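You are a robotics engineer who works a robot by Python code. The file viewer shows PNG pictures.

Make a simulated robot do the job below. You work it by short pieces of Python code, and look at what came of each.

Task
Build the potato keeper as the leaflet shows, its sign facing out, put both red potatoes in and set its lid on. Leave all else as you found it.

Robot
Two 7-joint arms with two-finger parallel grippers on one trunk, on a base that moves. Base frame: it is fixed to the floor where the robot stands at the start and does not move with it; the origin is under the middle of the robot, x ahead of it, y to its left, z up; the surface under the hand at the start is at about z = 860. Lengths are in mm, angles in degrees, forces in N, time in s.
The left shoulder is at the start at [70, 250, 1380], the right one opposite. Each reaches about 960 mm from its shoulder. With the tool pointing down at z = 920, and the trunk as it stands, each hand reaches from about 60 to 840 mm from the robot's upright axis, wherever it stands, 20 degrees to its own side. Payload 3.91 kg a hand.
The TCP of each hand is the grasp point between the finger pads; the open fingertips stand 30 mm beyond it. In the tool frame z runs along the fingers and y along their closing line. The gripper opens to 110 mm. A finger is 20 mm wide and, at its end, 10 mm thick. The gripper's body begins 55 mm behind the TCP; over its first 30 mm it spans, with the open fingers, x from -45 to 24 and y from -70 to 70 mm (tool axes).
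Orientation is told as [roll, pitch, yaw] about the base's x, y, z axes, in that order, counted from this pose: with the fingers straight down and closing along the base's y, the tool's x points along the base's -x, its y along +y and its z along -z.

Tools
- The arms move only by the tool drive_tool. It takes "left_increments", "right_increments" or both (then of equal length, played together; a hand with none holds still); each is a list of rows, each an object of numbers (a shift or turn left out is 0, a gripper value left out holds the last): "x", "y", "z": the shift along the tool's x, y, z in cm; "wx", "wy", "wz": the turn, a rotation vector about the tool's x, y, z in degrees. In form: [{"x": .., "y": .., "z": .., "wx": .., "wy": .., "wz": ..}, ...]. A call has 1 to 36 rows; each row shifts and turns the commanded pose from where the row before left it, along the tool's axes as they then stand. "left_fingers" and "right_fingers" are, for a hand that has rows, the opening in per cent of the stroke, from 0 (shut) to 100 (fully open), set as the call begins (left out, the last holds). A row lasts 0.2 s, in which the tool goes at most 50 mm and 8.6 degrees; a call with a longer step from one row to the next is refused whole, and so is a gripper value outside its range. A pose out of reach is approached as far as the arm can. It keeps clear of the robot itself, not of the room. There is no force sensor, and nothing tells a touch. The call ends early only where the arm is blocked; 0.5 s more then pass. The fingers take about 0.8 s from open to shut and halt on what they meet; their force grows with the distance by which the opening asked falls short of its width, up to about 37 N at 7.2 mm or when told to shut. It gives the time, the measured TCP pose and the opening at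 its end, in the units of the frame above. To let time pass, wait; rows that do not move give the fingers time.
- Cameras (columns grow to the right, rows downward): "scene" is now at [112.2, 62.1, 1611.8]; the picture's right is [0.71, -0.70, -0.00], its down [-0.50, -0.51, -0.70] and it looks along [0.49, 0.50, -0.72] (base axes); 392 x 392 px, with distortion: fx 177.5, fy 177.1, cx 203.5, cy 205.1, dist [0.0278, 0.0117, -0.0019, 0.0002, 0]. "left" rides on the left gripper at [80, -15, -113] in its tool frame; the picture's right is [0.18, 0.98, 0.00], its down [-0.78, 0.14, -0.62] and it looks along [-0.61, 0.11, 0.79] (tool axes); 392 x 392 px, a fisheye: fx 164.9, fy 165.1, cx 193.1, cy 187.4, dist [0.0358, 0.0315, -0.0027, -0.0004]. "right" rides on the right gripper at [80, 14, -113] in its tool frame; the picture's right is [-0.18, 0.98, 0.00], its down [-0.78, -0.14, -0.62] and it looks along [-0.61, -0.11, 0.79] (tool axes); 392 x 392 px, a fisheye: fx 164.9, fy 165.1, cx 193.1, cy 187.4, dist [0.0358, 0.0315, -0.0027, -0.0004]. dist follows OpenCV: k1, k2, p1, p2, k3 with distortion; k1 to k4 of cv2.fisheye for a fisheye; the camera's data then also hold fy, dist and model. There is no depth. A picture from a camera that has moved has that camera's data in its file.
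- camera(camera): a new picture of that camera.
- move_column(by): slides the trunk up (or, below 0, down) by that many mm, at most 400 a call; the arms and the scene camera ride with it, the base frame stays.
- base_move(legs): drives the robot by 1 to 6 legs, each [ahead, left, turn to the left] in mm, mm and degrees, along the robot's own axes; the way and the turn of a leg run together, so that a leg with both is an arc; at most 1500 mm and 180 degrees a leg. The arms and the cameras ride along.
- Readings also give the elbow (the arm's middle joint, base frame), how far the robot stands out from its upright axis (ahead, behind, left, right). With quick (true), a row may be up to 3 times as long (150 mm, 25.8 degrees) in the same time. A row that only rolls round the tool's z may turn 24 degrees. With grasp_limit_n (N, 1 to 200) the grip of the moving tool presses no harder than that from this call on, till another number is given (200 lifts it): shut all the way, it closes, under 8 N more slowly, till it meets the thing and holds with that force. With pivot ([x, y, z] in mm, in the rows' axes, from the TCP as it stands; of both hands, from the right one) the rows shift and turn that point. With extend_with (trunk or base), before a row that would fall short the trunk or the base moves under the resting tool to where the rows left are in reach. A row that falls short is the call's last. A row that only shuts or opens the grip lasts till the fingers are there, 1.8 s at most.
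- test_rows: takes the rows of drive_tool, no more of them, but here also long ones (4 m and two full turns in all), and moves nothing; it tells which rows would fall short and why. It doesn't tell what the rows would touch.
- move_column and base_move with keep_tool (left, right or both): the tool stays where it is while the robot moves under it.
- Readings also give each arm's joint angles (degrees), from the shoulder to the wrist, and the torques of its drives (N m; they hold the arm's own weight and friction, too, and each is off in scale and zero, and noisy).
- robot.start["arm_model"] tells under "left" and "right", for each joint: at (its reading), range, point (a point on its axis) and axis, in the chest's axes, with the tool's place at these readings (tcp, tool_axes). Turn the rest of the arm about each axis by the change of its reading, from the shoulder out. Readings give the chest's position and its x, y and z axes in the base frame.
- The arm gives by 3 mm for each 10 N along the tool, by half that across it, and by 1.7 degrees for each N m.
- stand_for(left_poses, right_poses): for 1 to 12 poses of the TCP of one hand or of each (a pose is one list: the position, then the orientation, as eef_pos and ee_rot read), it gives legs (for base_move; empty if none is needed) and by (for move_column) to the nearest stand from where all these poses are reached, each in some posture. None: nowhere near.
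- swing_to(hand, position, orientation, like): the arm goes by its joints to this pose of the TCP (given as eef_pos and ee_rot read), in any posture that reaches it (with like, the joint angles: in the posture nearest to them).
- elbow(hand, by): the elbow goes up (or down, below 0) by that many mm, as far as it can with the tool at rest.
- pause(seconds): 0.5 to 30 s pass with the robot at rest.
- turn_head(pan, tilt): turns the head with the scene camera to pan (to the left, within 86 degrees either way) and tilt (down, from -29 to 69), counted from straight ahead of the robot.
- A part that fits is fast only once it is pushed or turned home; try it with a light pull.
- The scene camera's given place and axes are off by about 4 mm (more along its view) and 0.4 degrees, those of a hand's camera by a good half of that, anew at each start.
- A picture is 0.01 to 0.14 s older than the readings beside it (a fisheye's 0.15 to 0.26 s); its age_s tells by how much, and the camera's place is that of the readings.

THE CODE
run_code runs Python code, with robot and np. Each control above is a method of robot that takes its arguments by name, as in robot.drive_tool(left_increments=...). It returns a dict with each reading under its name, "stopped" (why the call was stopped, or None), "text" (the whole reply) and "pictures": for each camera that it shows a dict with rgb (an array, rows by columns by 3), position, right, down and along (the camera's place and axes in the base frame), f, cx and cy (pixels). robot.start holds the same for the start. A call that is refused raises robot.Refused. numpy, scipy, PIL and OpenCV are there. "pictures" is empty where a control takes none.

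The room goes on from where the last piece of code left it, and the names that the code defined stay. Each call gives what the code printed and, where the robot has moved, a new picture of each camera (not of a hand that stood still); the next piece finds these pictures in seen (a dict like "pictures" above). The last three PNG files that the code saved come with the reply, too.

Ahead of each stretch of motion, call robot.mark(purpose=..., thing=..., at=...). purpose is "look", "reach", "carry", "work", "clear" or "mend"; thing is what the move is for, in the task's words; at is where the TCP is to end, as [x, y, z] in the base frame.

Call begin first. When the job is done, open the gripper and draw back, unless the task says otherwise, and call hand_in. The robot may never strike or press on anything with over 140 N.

Request:
begin()

```text
The code runs in /workdir/runs/start0.
t: 0.0
left_eef_pos: [411.6, 558.2, 1054.4]
left_ee_rot: [-0.1, 0.1, 0.0]
left_finger_gap: 109.8
left_joint angles: [-18.8, 69.4, 14.3, 110.1, 69.7, -91.5, 13.9]
left_joint torques: [6.79, 19.91, 9.68, 2.92, -0.04, -0.02, 0.01]
left_elbow: [46.7, 623.9, 1247.8]
right_eef_pos: [559.4, 113.9, 1035.7]
right_ee_rot: [0.0, 0.0, 0.0]
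right_finger_gap: 110.0
right_joint angles: [54.3, -2.2, -64.9, 78.0, 48.2, -103.5, 66.7]
right_joint torques: [22.37, -4.8, 7.83, 5.24, -0.08, 0.2, -0.04]
right_elbow: [398.8, -216.9, 1152.5]
trunk travel left (down, up): [-815.0, 125.0]
robot x, y, heading: [-2.9, 1.0, -0.2]
stands out: [610.0, 290.0, 705.0, 312.0]
chest position: [4.1, 2.7, 1379.6]
chest axes: [[1.0, 0.0, -0.003], [0.0, 1.0, -0.0023], [0.003, 0.0023, 1.0]]
head pan, tilt: [45.5, 45.5]
at 0 s; pictures: scene, right, left
```

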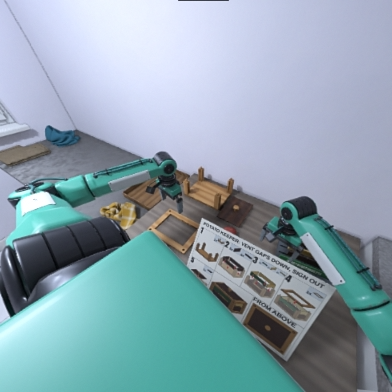

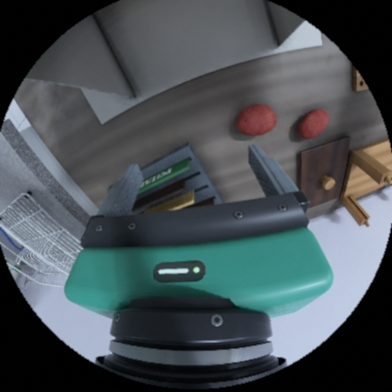

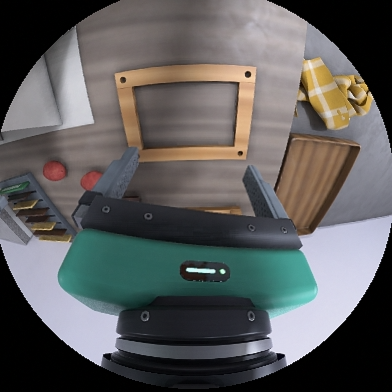

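```python
from PIL import Image
import cv2, json
print(robot.start.keys())
for k,v in robot.start.items():
    if k not in ('pictures','text'): print(k, v)
P=robot.start['pictures']
for k,v in P.items():
    print(k,{a:b for a,b in v.items() if a!='rgb'})
def up(img,box=None,s=4,name='a.png'):
    im=Image.fromarray(img)
    if box: im=im.crop(box)
    im=im.resize((int(im.width*s),int(im.height*s)),Image.LANCZOS); im.save(name)
up(P['scene']['rgb'],(170,200,350,380),6,'a.png')
up(P['scene']['rgb'],(90,140,290,290),5,'b.png')
up(P['right']['rgb'],None,3,'c.png')
```

```text
dict_keys(['stopped', 'text', 't', 'left_eef_pos', 'left_ee_rot', 'left_finger_gap', 'left_joint angles', 'left_joint torques', 'left_elbow', 'right_eef_pos', 'right_ee_rot', 'right_finger_gap', 'right_joint angles', 'right_joint torques', 'right_elbow', 'trunk travel left (down, up)', 'robot x, y, heading', 'stands out', 'chest position', 'chest axes', 'head pan, tilt', 'pictures', 'arm_model'])
stopped None
t 0.0
left_eef_pos [411.6, 558.2, 1054.4]
left_ee_rot [-0.1, 0.1, 0.0]
left_finger_gap 109.8
left_joint angles [-18.8, 69.4, 14.3, 110.1, 69.7, -91.5, 13.9]
left_joint torques [6.79, 19.91, 9.68, 2.92, -0.04, -0.02, 0.01]
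left_elbow [46.7, 623.9, 1247.8]
right_eef_pos [559.4, 113.9, 1035.7]
right_ee_rot [0.0, 0.0, 0.0]
right_finger_gap 110.0
right_joint angles [54.3, -2.2, -64.9, 78.0, 48.2, -103.5, 66.7]
right_joint torques [22.37, -4.8, 7.83, 5.24, -0.08, 0.2, -0.04]
right_elbow [398.8, -216.9, 1152.5]
trunk travel left (down, up) [-815.0, 125.0]
robot x, y, heading [-2.9, 1.0, -0.2]
stands out [610.0, 290.0, 705.0, 312.0]
chest position [4.1, 2.7, 1379.6]
chest axes [[1.0, 0.0, -0.003], [0.0, 1.0, -0.0023], [0.003, 0.0023, 1.0]]
head pan, tilt [45.5, 45.5]
arm_model {'left': {'at': [-18.76, 69.38, 14.31, 110.12, 69.71, -91.51, 13.92], 'range': [[-66.0, 170.0], [-23.0, 147.0], [-147.0, 147.0], [2.0, 144.0], [-164.0, 164.0], [-115.0, 115.0], [-172.0, 172.0]], 'point': [[65.8, 171.2, 0.9], [65.8, 246.8, 1.1], [52.3, 359.2, -38.7], [40.7, 623.2, -133.4], [160.3, 612.9, -136.6], [404.4, 552.5, -129.0], [404.7, 552.7, -184.0]], 'axis': [[0.0, -1.0, -0.0023], [0.9479, 0.0008, -0.3187], [0.1123, -0.9367, 0.3317], [-0.0548, -0.3391, -0.9391], [-0.9702, 0.2403, -0.0302], [-0.2402, -0.9707, -0.0047], [-0.0048, -0.0037, 1.0]], 'slides': [False, False, False, False, False, False, False], 'tcp': [405.4, 553.2, -319.0], 'tool_axes': [[-1.0, -0.0003, -0.0048], [-0.0003, 1.0, 0.0037], [0.0048, 0.0037, -1.0]]}, 'right': {'at': [54.33, -2.22, -64.9, 77.99, 48.23, -103.53, 66.74], 'range': [[-66.0, 170.0], [-23.0, 147.0], [-147.0, 147.0], [2.0, 144.0], [-164.0, 164.0], [-115.0, 115.0], [-172.0, 172.0]], 'point': [[65.8, -177.6, 0.1], [65.8, -253.2, -0.1], [163.4, -248.4, -69.7], [395.6, -219.1, -224.8], [455.8, -116.4, -209.3], [552.0, 108.2, -149.2], [552.3, 108.4, -204.2]], 'axis': [[0.0, -1.0, -0.0023], [-0.5807, 0.0019, -0.8141], [0.8135, 0.0401, -0.5802], [0.5393, -0.4255, 0.7267], [0.3822, 0.8926, 0.2391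], [0.9189, -0.3945, 0.0039], [0.0056, 0.0033, -1.0]], 'slides': [False, False, False, False, False, False, False], 'tcp': [553.1, 108.8, -339.2], 'tool_axes': [[-1.0, -0.0004, -0.0056], [-0.0004, 1.0, 0.0033], [0.0056, 0.0033, -1.0]]}}
scene {'position': array([ 112.2,   62.1, 1611.8]), 'right': array([ 7.130e-01, -7.012e-01, -5.000e-04]), 'down': array([-0.502 , -0.5099, -0.6986]), 'along': array([ 0.4896,  0.4983, -0.7156]), 'f': 177.5, 'cx': 203.5, 'cy': 205.1, 'fy': 177.1, 'dist': array([ 0.0278,  0.0117, -0.0019,  0.0002,  0.    ]), 'model': 'radial', 'age_s': 0.037}
right {'position': array([ 480.4,  128.7, 1149.7]), 'right': array([ 0.1765,  0.9843, -0.0013]), 'down': array([ 0.7762, -0.1384,  0.6152]), 'along': array([ 0.6053, -0.1096, -0.7884]), 'f': 164.9, 'cx': 193.1, 'cy': 187.4, 'fy': 165.1, 'dist': array([ 0.0358,  0.0315, -0.0027, -0.0004]), 'model': 'fisheye', 'age_s': 0.23}
left {'position': array([ 331.7,  544.3, 1168.8]), 'right': array([-1.782e-01,  9.839e-01, -7.000e-04]), 'down': array([0.7762, 0.141 , 0.6145]), 'along': array([ 0.6047,  0.109 , -0.7889]), 'f': 164.9, 'cx': 193.1, 'cy': 187.4, 'fy': 165.1, 'dist': array([ 0.0358,  0.0315, -0.0027, -0.0004]), 'model': 'fisheye', 'age_s': 0.169}
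at 0 s; pictures: a.png, b.png, c.png
```

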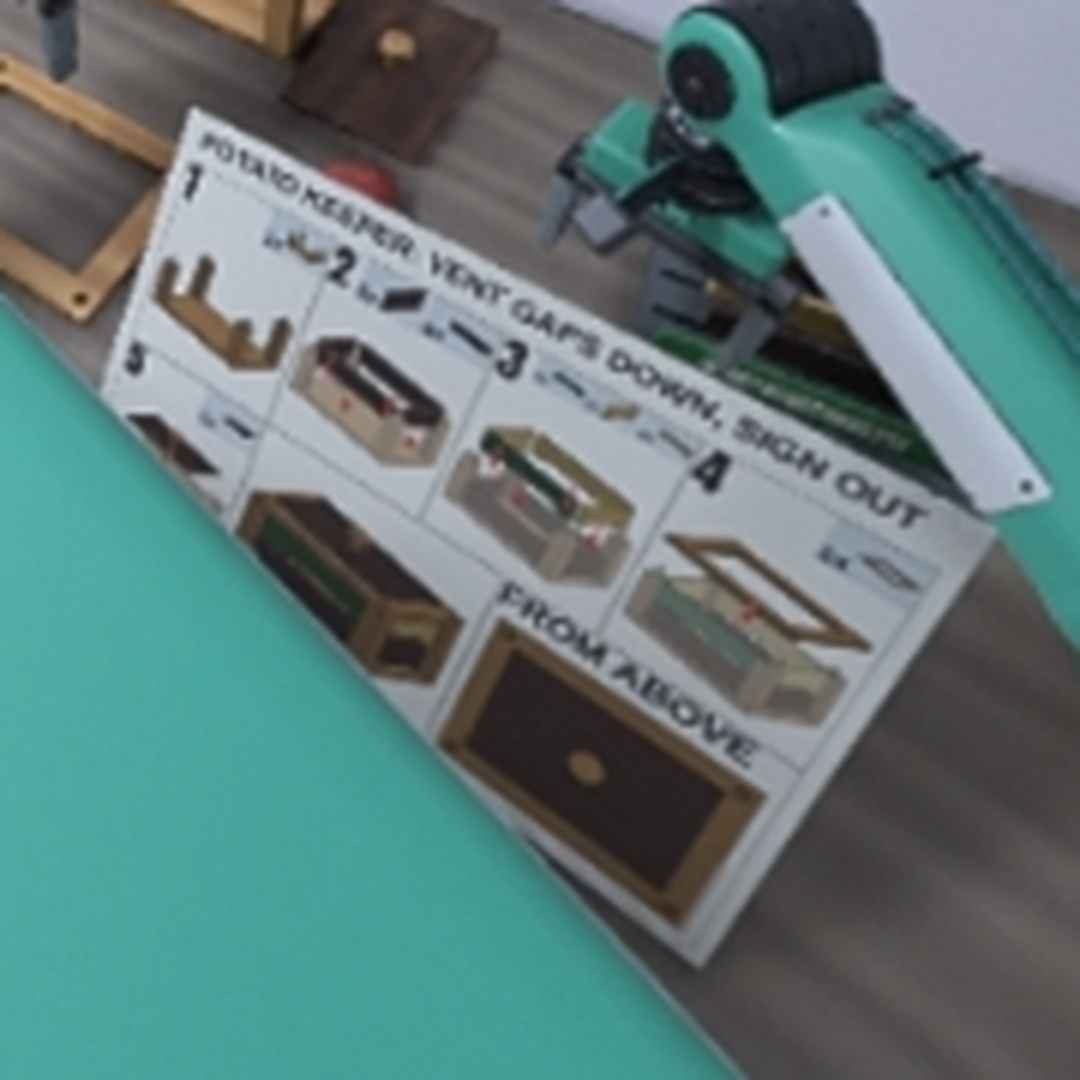

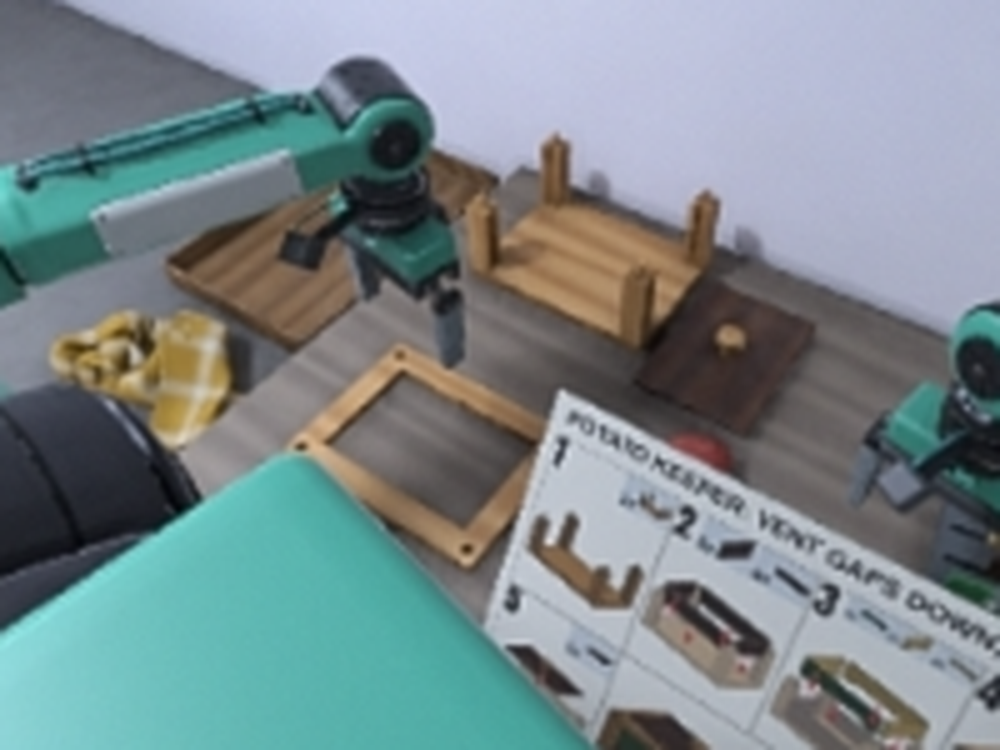

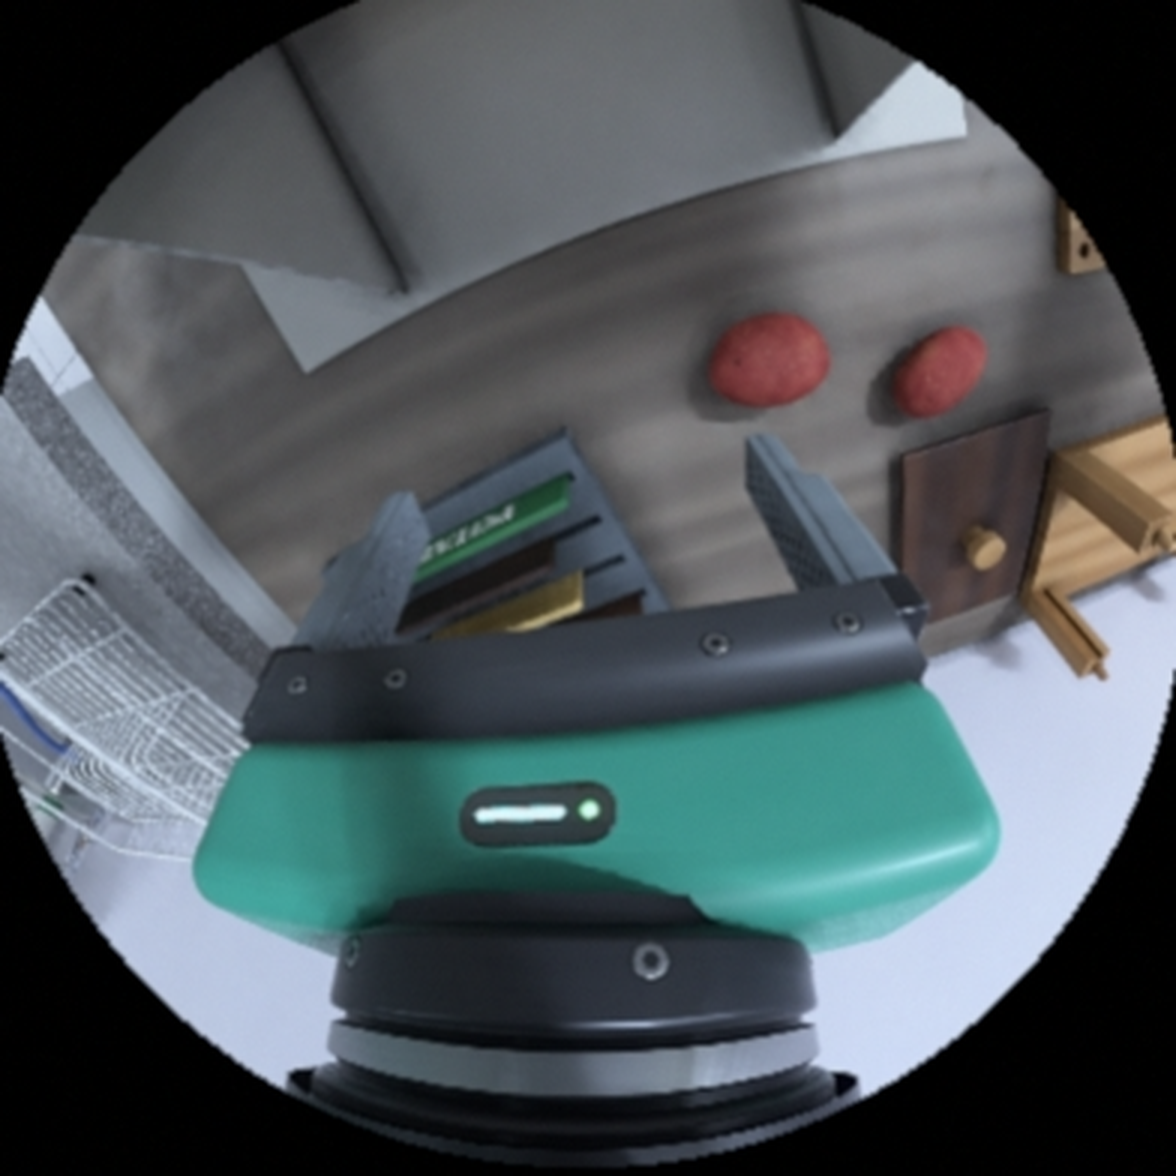

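```python
robot.mark(purpose="look", thing="leaflet", at=[559,114,1036])
r=robot.turn_head(pan=15,tilt=50)
print(r['text'])
def shot(cam,n=1):
    ps=[robot.camera(camera=cam)['pictures'][cam] for i in range(n)]
    p=dict(ps[-1]); p['rgb']=np.clip(np.mean([q['rgb'].astype(float) for q in ps],0)+.5,0,255).astype(np.uint8)
    return p
S1=shot('scene',6)
print({a:b for a,b in S1.items() if a!='rgb'})
up(S1['rgb'],None,3,'a.png')
```

```text
t: 1.4
left_eef_pos: [411.6, 557.9, 1054.0]
left_ee_rot: [-0.1, 0.1, 0.0]
left_finger_gap: 109.8
left_joint angles: [-18.7, 69.4, 14.1, 110.1, 69.8, -91.5, 14.0]
left_joint torques: [6.75, 19.38, 8.68, 3.26, 0.02, -0.13, 0.08]
left_elbow: [46.7, 623.9, 1247.8]
right_eef_pos: [559.1, 113.5, 1035.6]
right_ee_rot: [0.0, 0.1, 0.0]
right_finger_gap: 110.0
right_joint angles: [54.3, -2.2, -64.9, 78.0, 48.3, -103.6, 66.8]
right_joint torques: [22.61, -4.83, 7.87, 5.43, -0.08, 0.19, -0.06]
right_elbow: [399.0, -217.5, 1155.1]
trunk travel left (down, up): [-815.0, 125.0]
robot x, y, heading: [-2.9, 1.0, -0.2]
stands out: [611.0, 290.0, 705.0, 312.0]
chest position: [4.1, 2.7, 1379.6]
chest axes: [[1.0, 0.0, -0.003], [0.0, 1.0, -0.0023], [0.003, 0.0023, 1.0]]
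head pan, tilt: [14.9, 50.0]
{'position': array([ 130. ,   23.8, 1605.5]), 'right': array([ 0.2574, -0.9663,  0.0015]), 'down': array([-0.7423, -0.1987, -0.6399]), 'along': array([ 0.6186,  0.1636, -0.7685]), 'f': 177.5, 'cx': 203.5, 'cy': 205.1, 'fy': 177.1, 'dist': array([ 0.0278,  0.0117, -0.0019,  0.0002,  0.    ]), 'model': 'radial', 'age_s': 0.049}
at 1 s; pictures: scene, a.png
```

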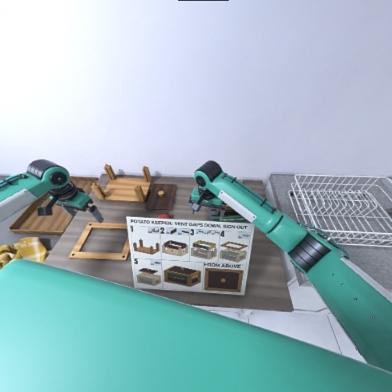

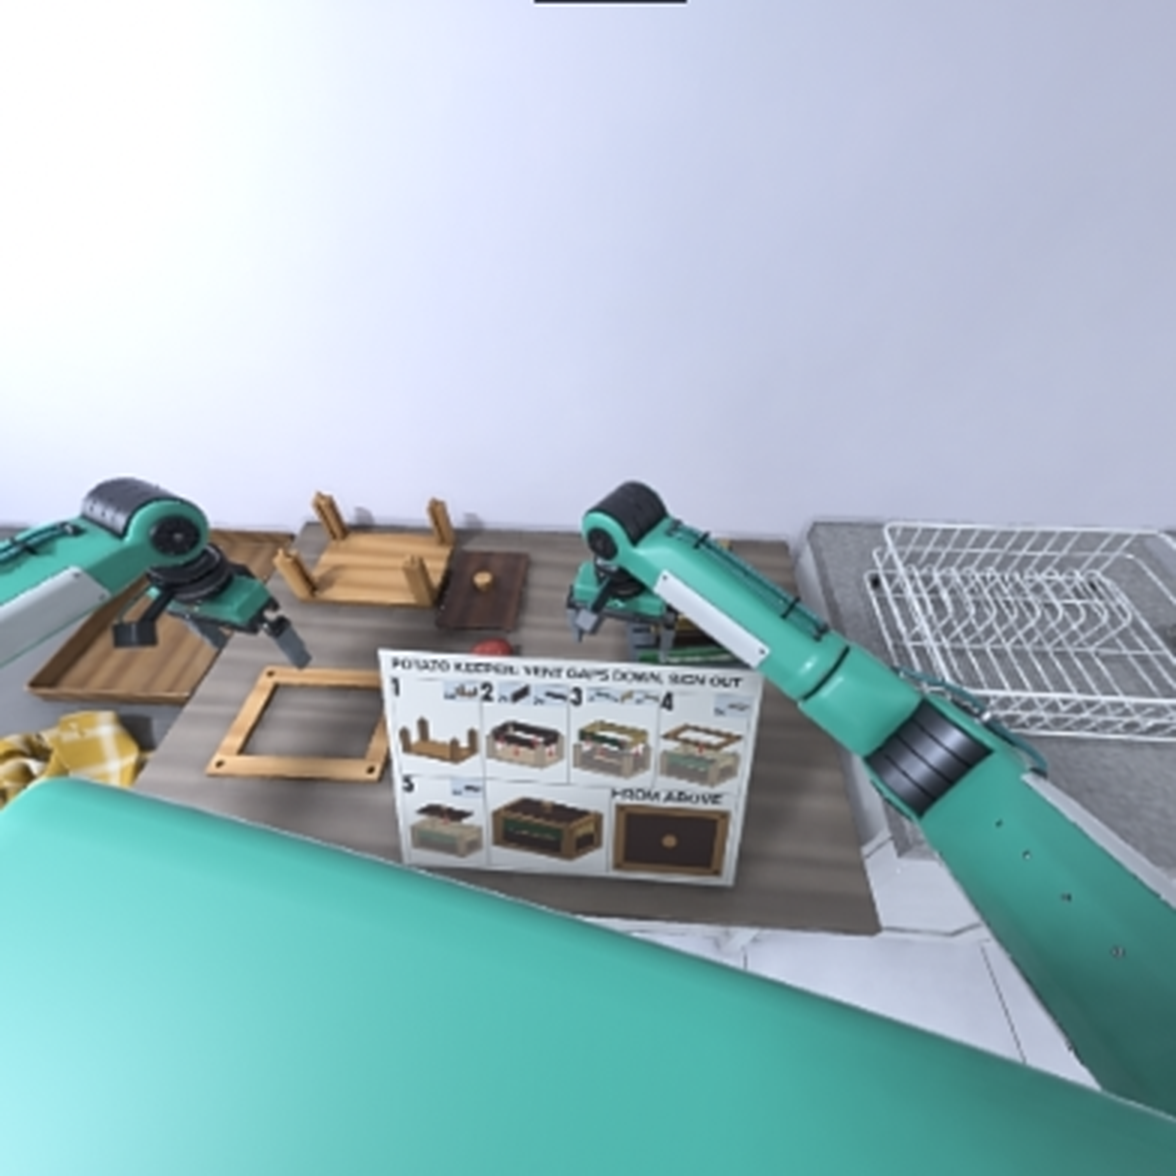

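```python
up(S1['rgb'],(120,210,260,300),9,'a.png')
L0=shot('left',6); R0=shot('right',6)
up(np.ascontiguousarray(L0['rgb'][::-1,::-1]),(0,110,392,392),3.5,'b.png')
up(S1['rgb'],(60,155,200,265),9,'c.png')
```

```text
at 1 s; pictures: a.png, b.png, c.png
```

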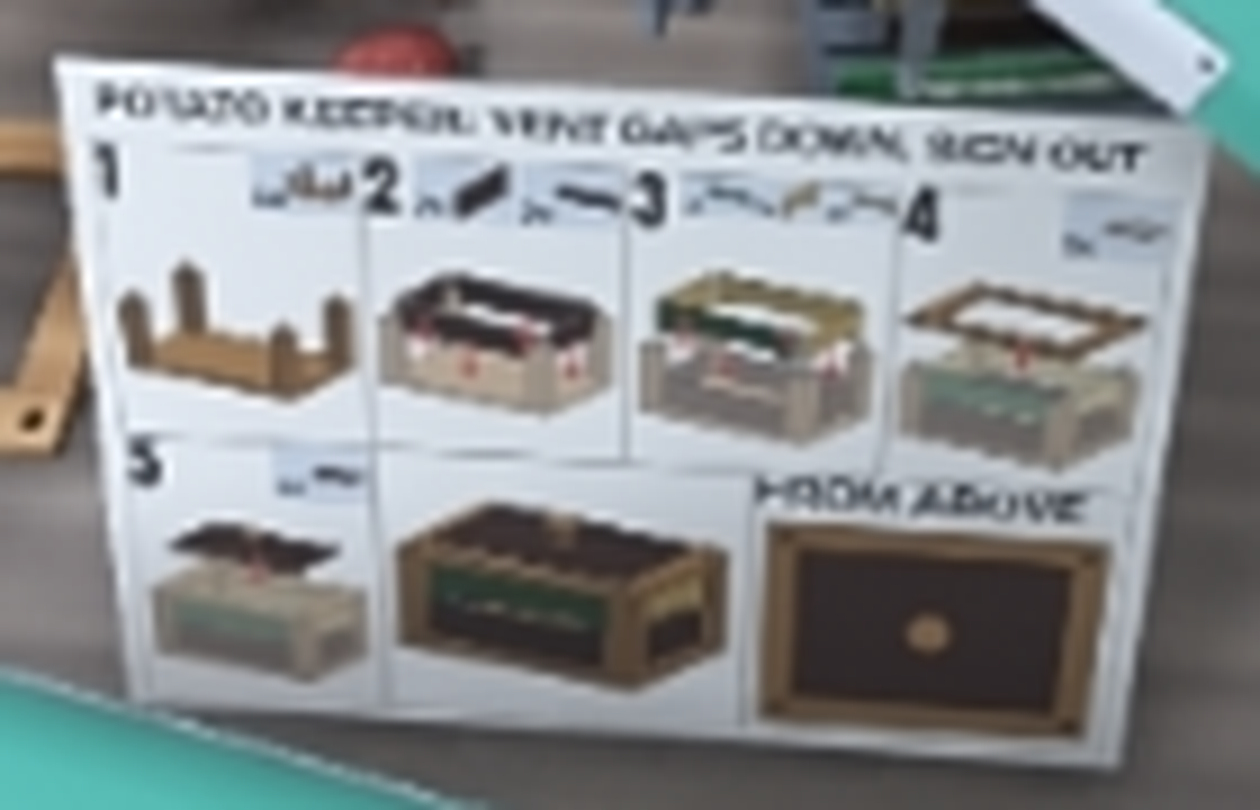

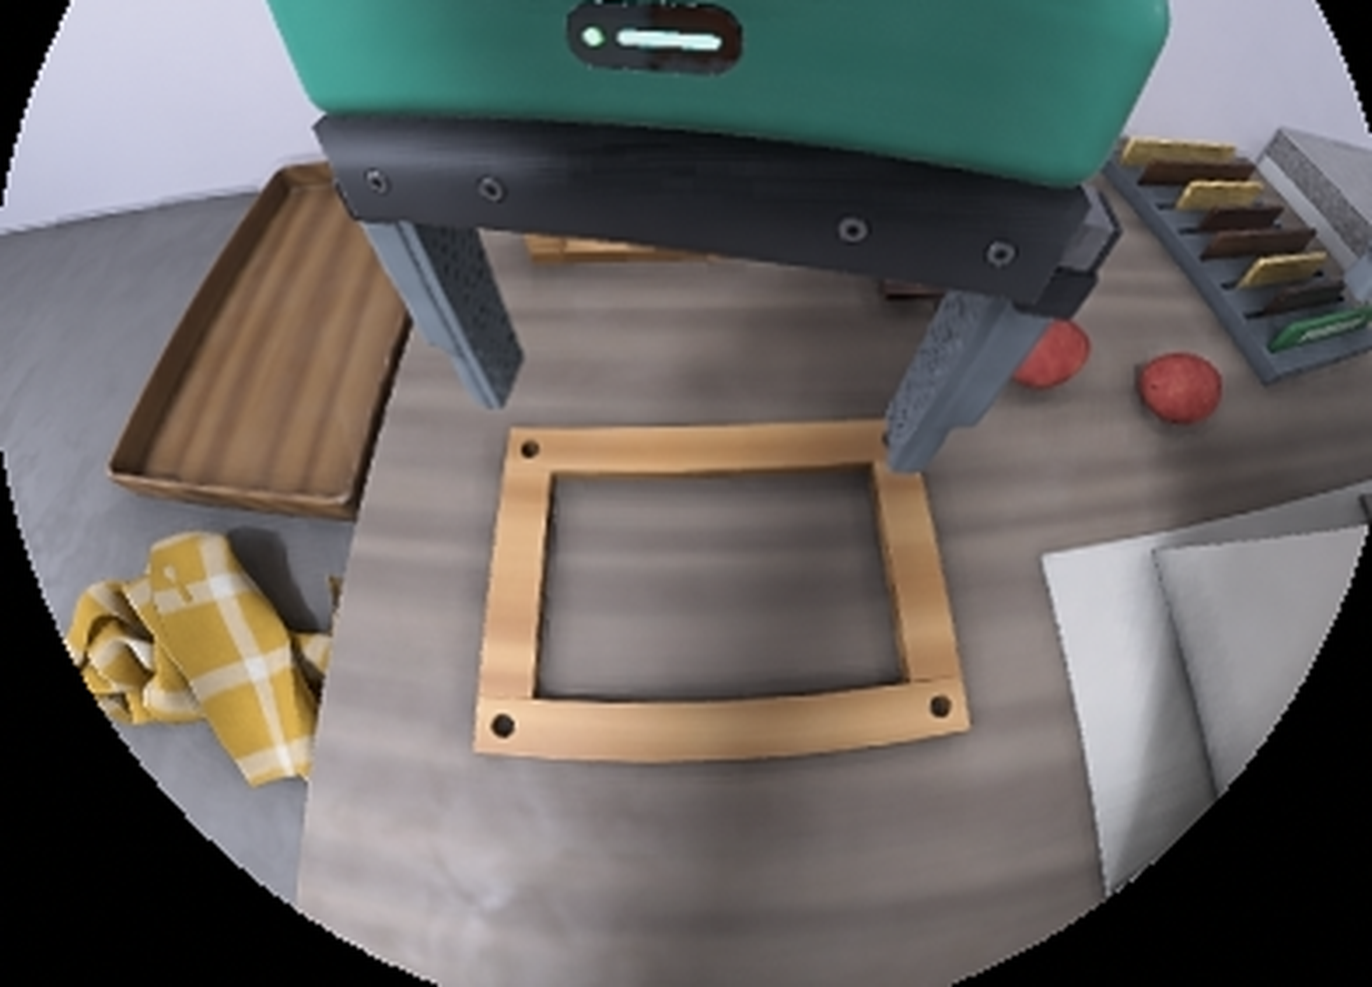

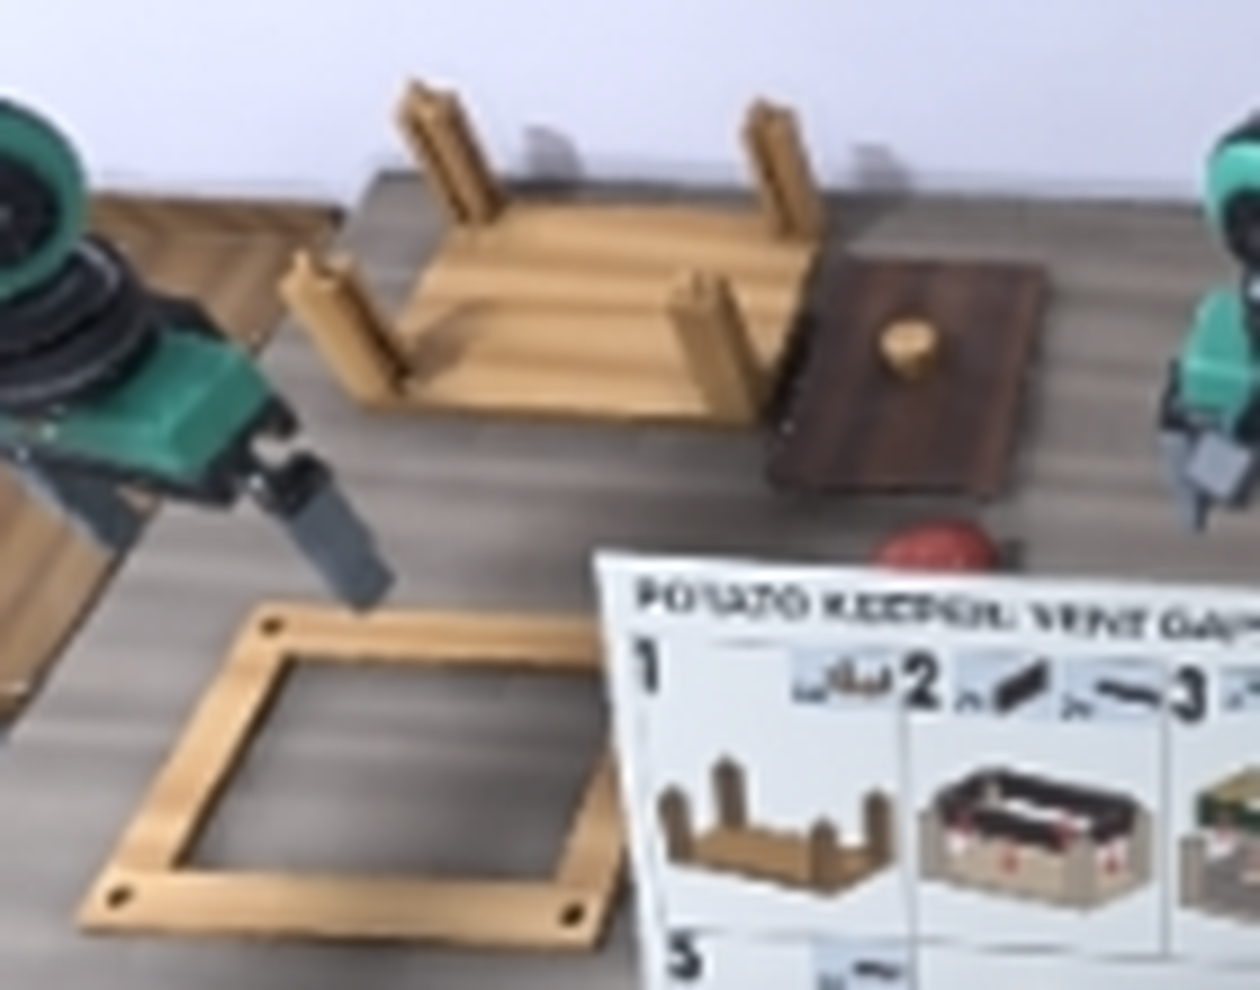

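```python
from scipy.spatial.transform import Rotation as Rot
from scipy.optimize import least_squares
from PIL import ImageDraw
def Rc(p): 
    R=np.array([p['right'],p['down'],p['along']],float)
    u,s,vt=np.linalg.svd(R); return u@vt
def proj(p,X):
    X=np.asarray(X,float); sh=X.shape[:-1]; X=X.reshape(-1,3)
    c=(X-p['position'])@Rc(p).T
    d=p['dist']
    if p['model']=='fisheye':
        r=np.hypot(c[:,0],c[:,1]); th=np.arctan2(r,c[:,2])
        td=th*(1+d[0]*th**2+d[1]*th**4+d[2]*th**6+d[3]*th**8)
        k=td/np.maximum(r,1e-9); x=c[:,0]*k; y=c[:,1]*k
        bad=th>1.5
    else:
        z=np.maximum(c[:,2],1e-6); a=c[:,0]/z; b=c[:,1]/z; r2=a*a+b*b
        k=1+d[0]*r2+d[1]*r2**2+d[4]*r2**3
        x=a*k+2*d[2]*a*b+d[3]*(r2+2*a*a); y=b*k+d[2]*(r2+2*b*b)+2*d[3]*a*b
        bad=c[:,2]<=0
    uv=np.stack([p['cx']+p['f']*x,p['cy']+p['fy']*y],1); uv[bad]=-1000
    return uv.reshape(sh+(2,))
def ray(p,uv):
    uv=np.asarray(uv,float).reshape(-1,2)
    x=(uv[:,0]-p['cx'])/p['f']; y=(uv[:,1]-p['cy'])/p['fy']; d=p['dist']
    if p['model']=='fisheye':
        td=np.hypot(x,y); th=td.copy()
        for i in range(20):
            f=th*(1+d[0]*th**2+d[1]*th**4+d[2]*th**6+d[3]*th**8)-td
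            th-=f/(1+3*d[0]*th**2+5*d[1]*th**4+7*d[2]*th**6+9*d[3]*th**8)
        s=np.sin(th)/np.maximum(td,1e-9); c=np.stack([x*s,y*s,np.cos(th)],1)
    else:
        K=np.eye(3); n=cv2.undistortPointsIter(np.stack([x,y],1).reshape(-1,1,2),K,np.array(d),None,None,(3,50,1e-9)).reshape(-1,2)
        c=np.c_[n,np.ones(len(n))]; c/=np.linalg.norm(c,axis=1)[:,None]
    return c@Rc(p)
def onz(p,uv,z):
    d=ray(p,uv); t=(z-p['position'][2])/d[:,2]; return p['position']+d*t[:,None]
def tri(obs):
    A=np.zeros((3,3)); b=np.zeros(3)
    for p,uv in obs:
        d=ray(p,uv)[0]; M=np.eye(3)-np.outer(d,d); A+=M; b+=M@p['position']
    X=np.linalg.solve(A,b)
    return X,[np.round(proj(p,X)-np.array(uv),2).tolist() for p,uv in obs]
def planeview(p,o,ux,uy,w,h,s=1.0):
    # image of the plane: pixel (i,j) = o+ux*i/s+uy*j/s
    I,J=np.meshgrid(np.arange(int(w*s))/s,np.arange(int(h*s))/s)
    X=np.array(o,float)+I[...,None]*np.array(ux,float)+J[...,None]*np.array(uy,float)
    uv=proj(p,X).astype(np.float32)
    return cv2.remap(p['rgb'],uv[...,0],uv[...,1],cv2.INTER_CUBIC)
def ortho(p,x0,x1,y0,y1,z,s=1.0,name='a.png',step=50,grid=True):
    im=Image.fromarray(planeview(p,[x1,y1,z],[0,-1,0],[-1,0,0],y1-y0,x1-x0,s)); d=ImageDraw.Draw(im,'RGBA')
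    if grid:
        for x in range(int(np.ceil(x0/step))*step,int(x1)+1,step):
            d.line([(0,(x1-x)*s),(im.width,(x1-x)*s)],fill=(0,255,255,70)); d.text((2,(x1-x)*s),str(x),fill=(255,255,0,255))
        for y in range(int(np.ceil(y0/step))*step,int(y1)+1,step):
            d.line([((y1-y)*s,0),((y1-y)*s,im.height)],fill=(0,255,255,70)); d.text(((y1-y)*s+2,2),str(y),fill=(255,255,0,255))
    if name: im.save(name)
    return im
S0=P['scene']
ortho(S1,150,950,-350,850,860,1.1,'a.png')
ortho(L0,150,950,-350,850,860,1.1,'b.png')
ortho(R0,150,950,-350,850,860,1.1,'c.png')
```

```text
at 1 s; pictures: a.png, b.png, c.png
```

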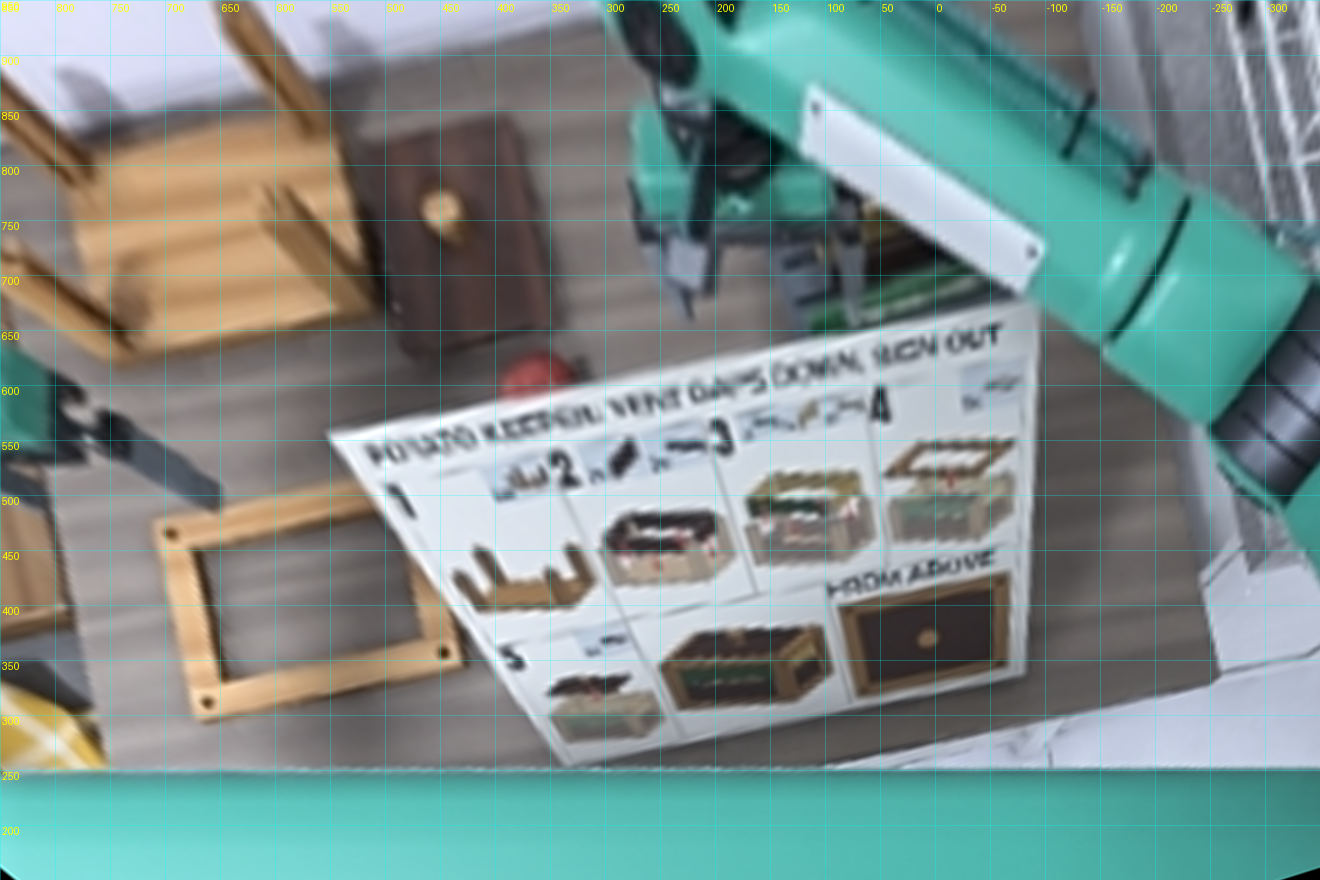

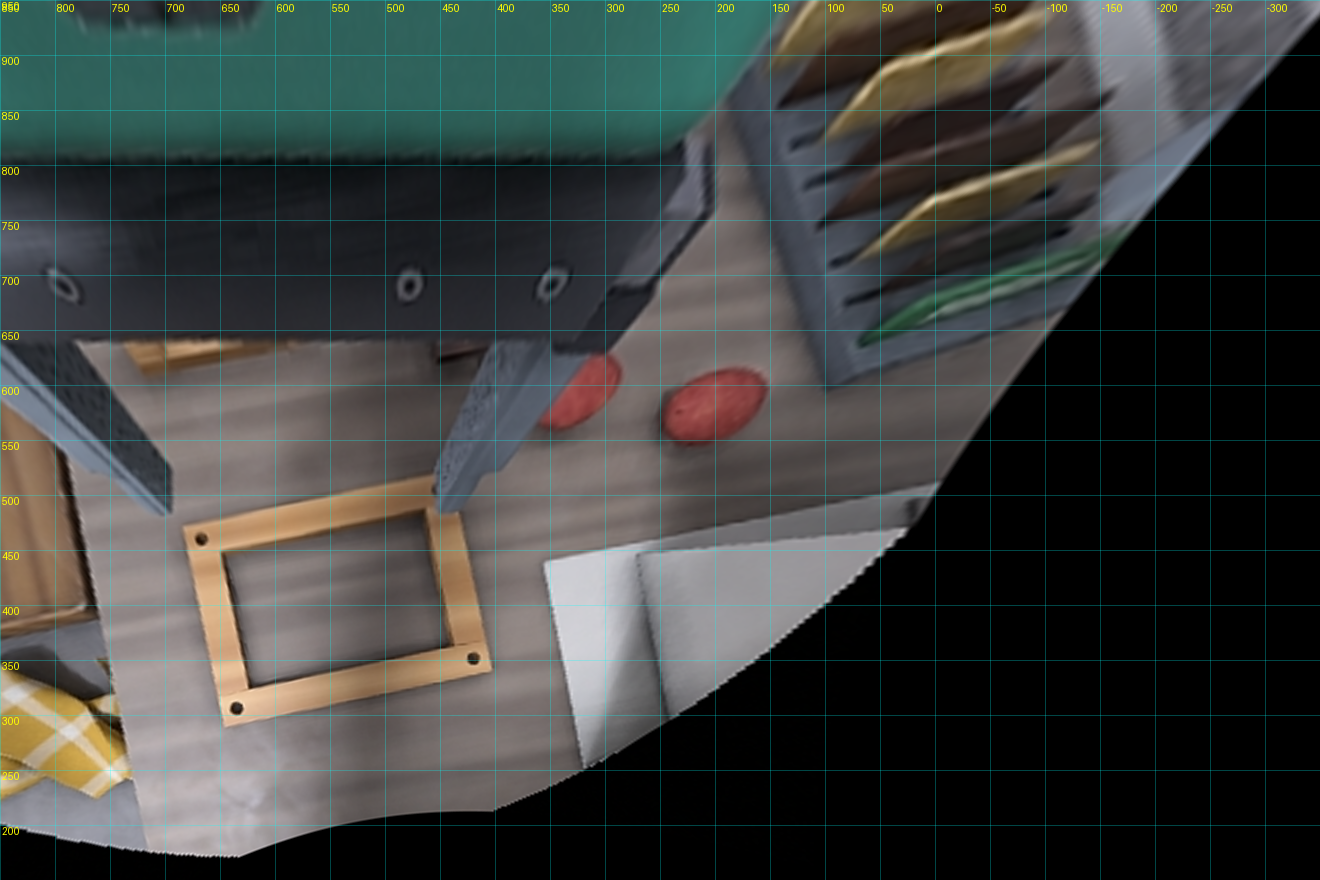

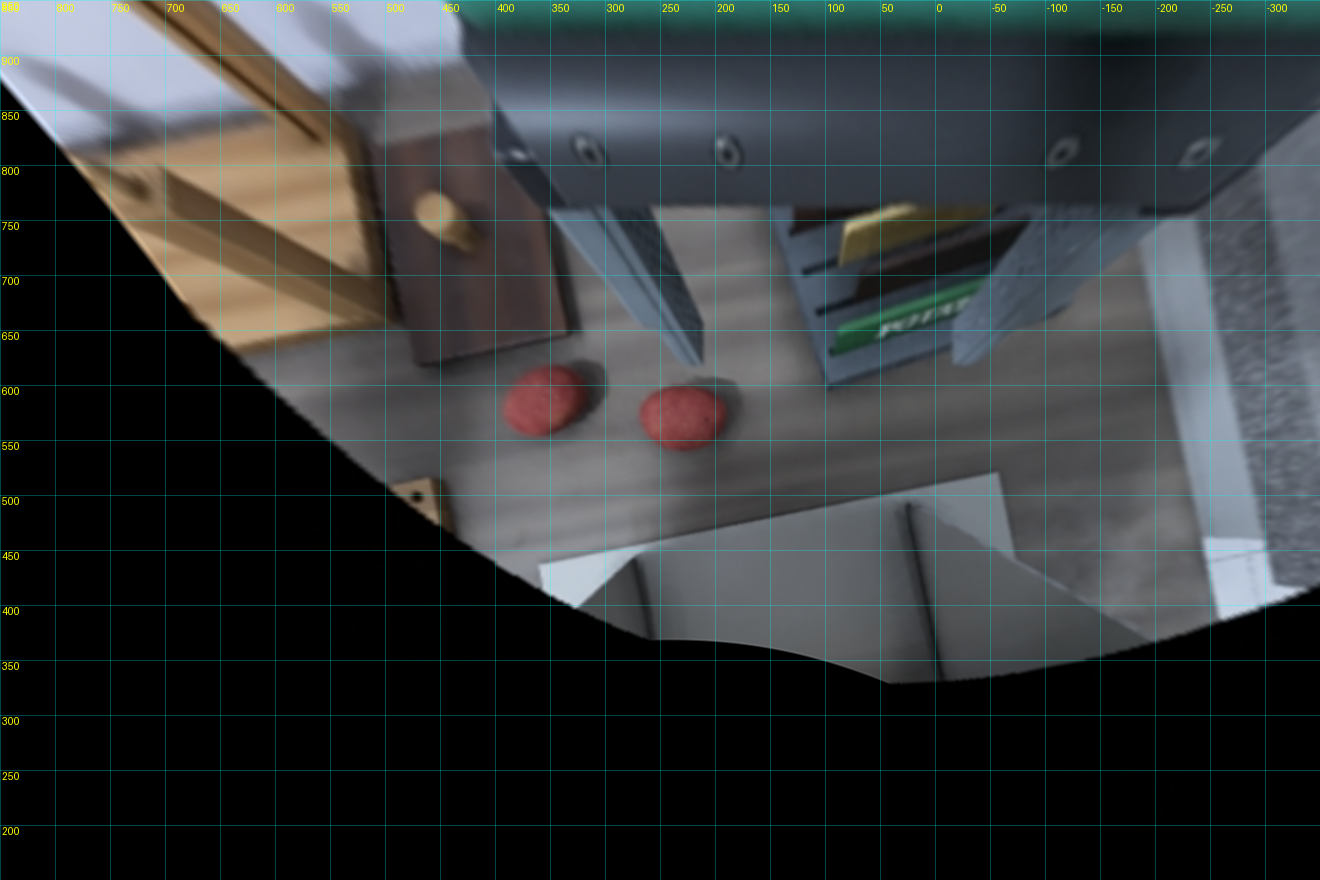

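```python
def zoom(p,box,s,name='a.png',pts=None,lines=None,step=10,rot=False):
    img=p['rgb'] if isinstance(p,dict) else p
    x0,y0,x1,y1=box
    # pixel centre (u,v) -> ((u-x0)*s,(v-y0)*s)
    I,J=np.meshgrid(np.arange(int((x1-x0)*s))/s+x0,np.arange(int((y1-y0)*s))/s+y0)
    a=cv2.remap(img,I.astype(np.float32),J.astype(np.float32),cv2.INTER_CUBIC)
    if rot: a=np.ascontiguousarray(a[::-1,::-1])
    im=Image.fromarray(a); d=ImageDraw.Draw(im,'RGBA'); W,H=im.size
    f=(lambda u,v:(W-1-(u-x0)*s,H-1-(v-y0)*s)) if rot else (lambda u,v:((u-x0)*s,(v-y0)*s))
    if step:
        for u in range(int(np.ceil(x0/step))*step,int(x1)+1,step):
            a_=f(u,y0)[0]; d.line([(a_,0),(a_,H)],fill=(0,255,255,45)); d.text((a_+2,2),str(u),fill=(255,255,0,255))
        for v in range(int(np.ceil(y0/step))*step,int(y1)+1,step):
            a_=f(x0,v)[1]; d.line([(0,a_),(W,a_)],fill=(0,255,255,45)); d.text((2,a_+2),str(v),fill=(255,255,0,255))
    if pts is not None:
        for u,v in pts:
            a_,b_=f(u,v); d.ellipse([a_-2,b_-2,a_+2,b_+2],fill=(255,0,255,255))
    if lines is not None:
        for l in lines:
            col=(255,0,255,200)
            if isinstance(l,tuple): l,col=l
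            if np.min(l)<-500: continue
            d.line([f(u,v) for u,v in l],fill=col,width=1)
    if name: im.save(name)
    return im
zoom(L0,(0,165,90,250),13,'a.png',rot=True)
zoom(R0,(280,110,392,240),9,'b.png',rot=True)
zoom(S0,(175,155,265,235),13,'c.png')
```

```text
at 1 s; pictures: a.png, b.png, c.png
```

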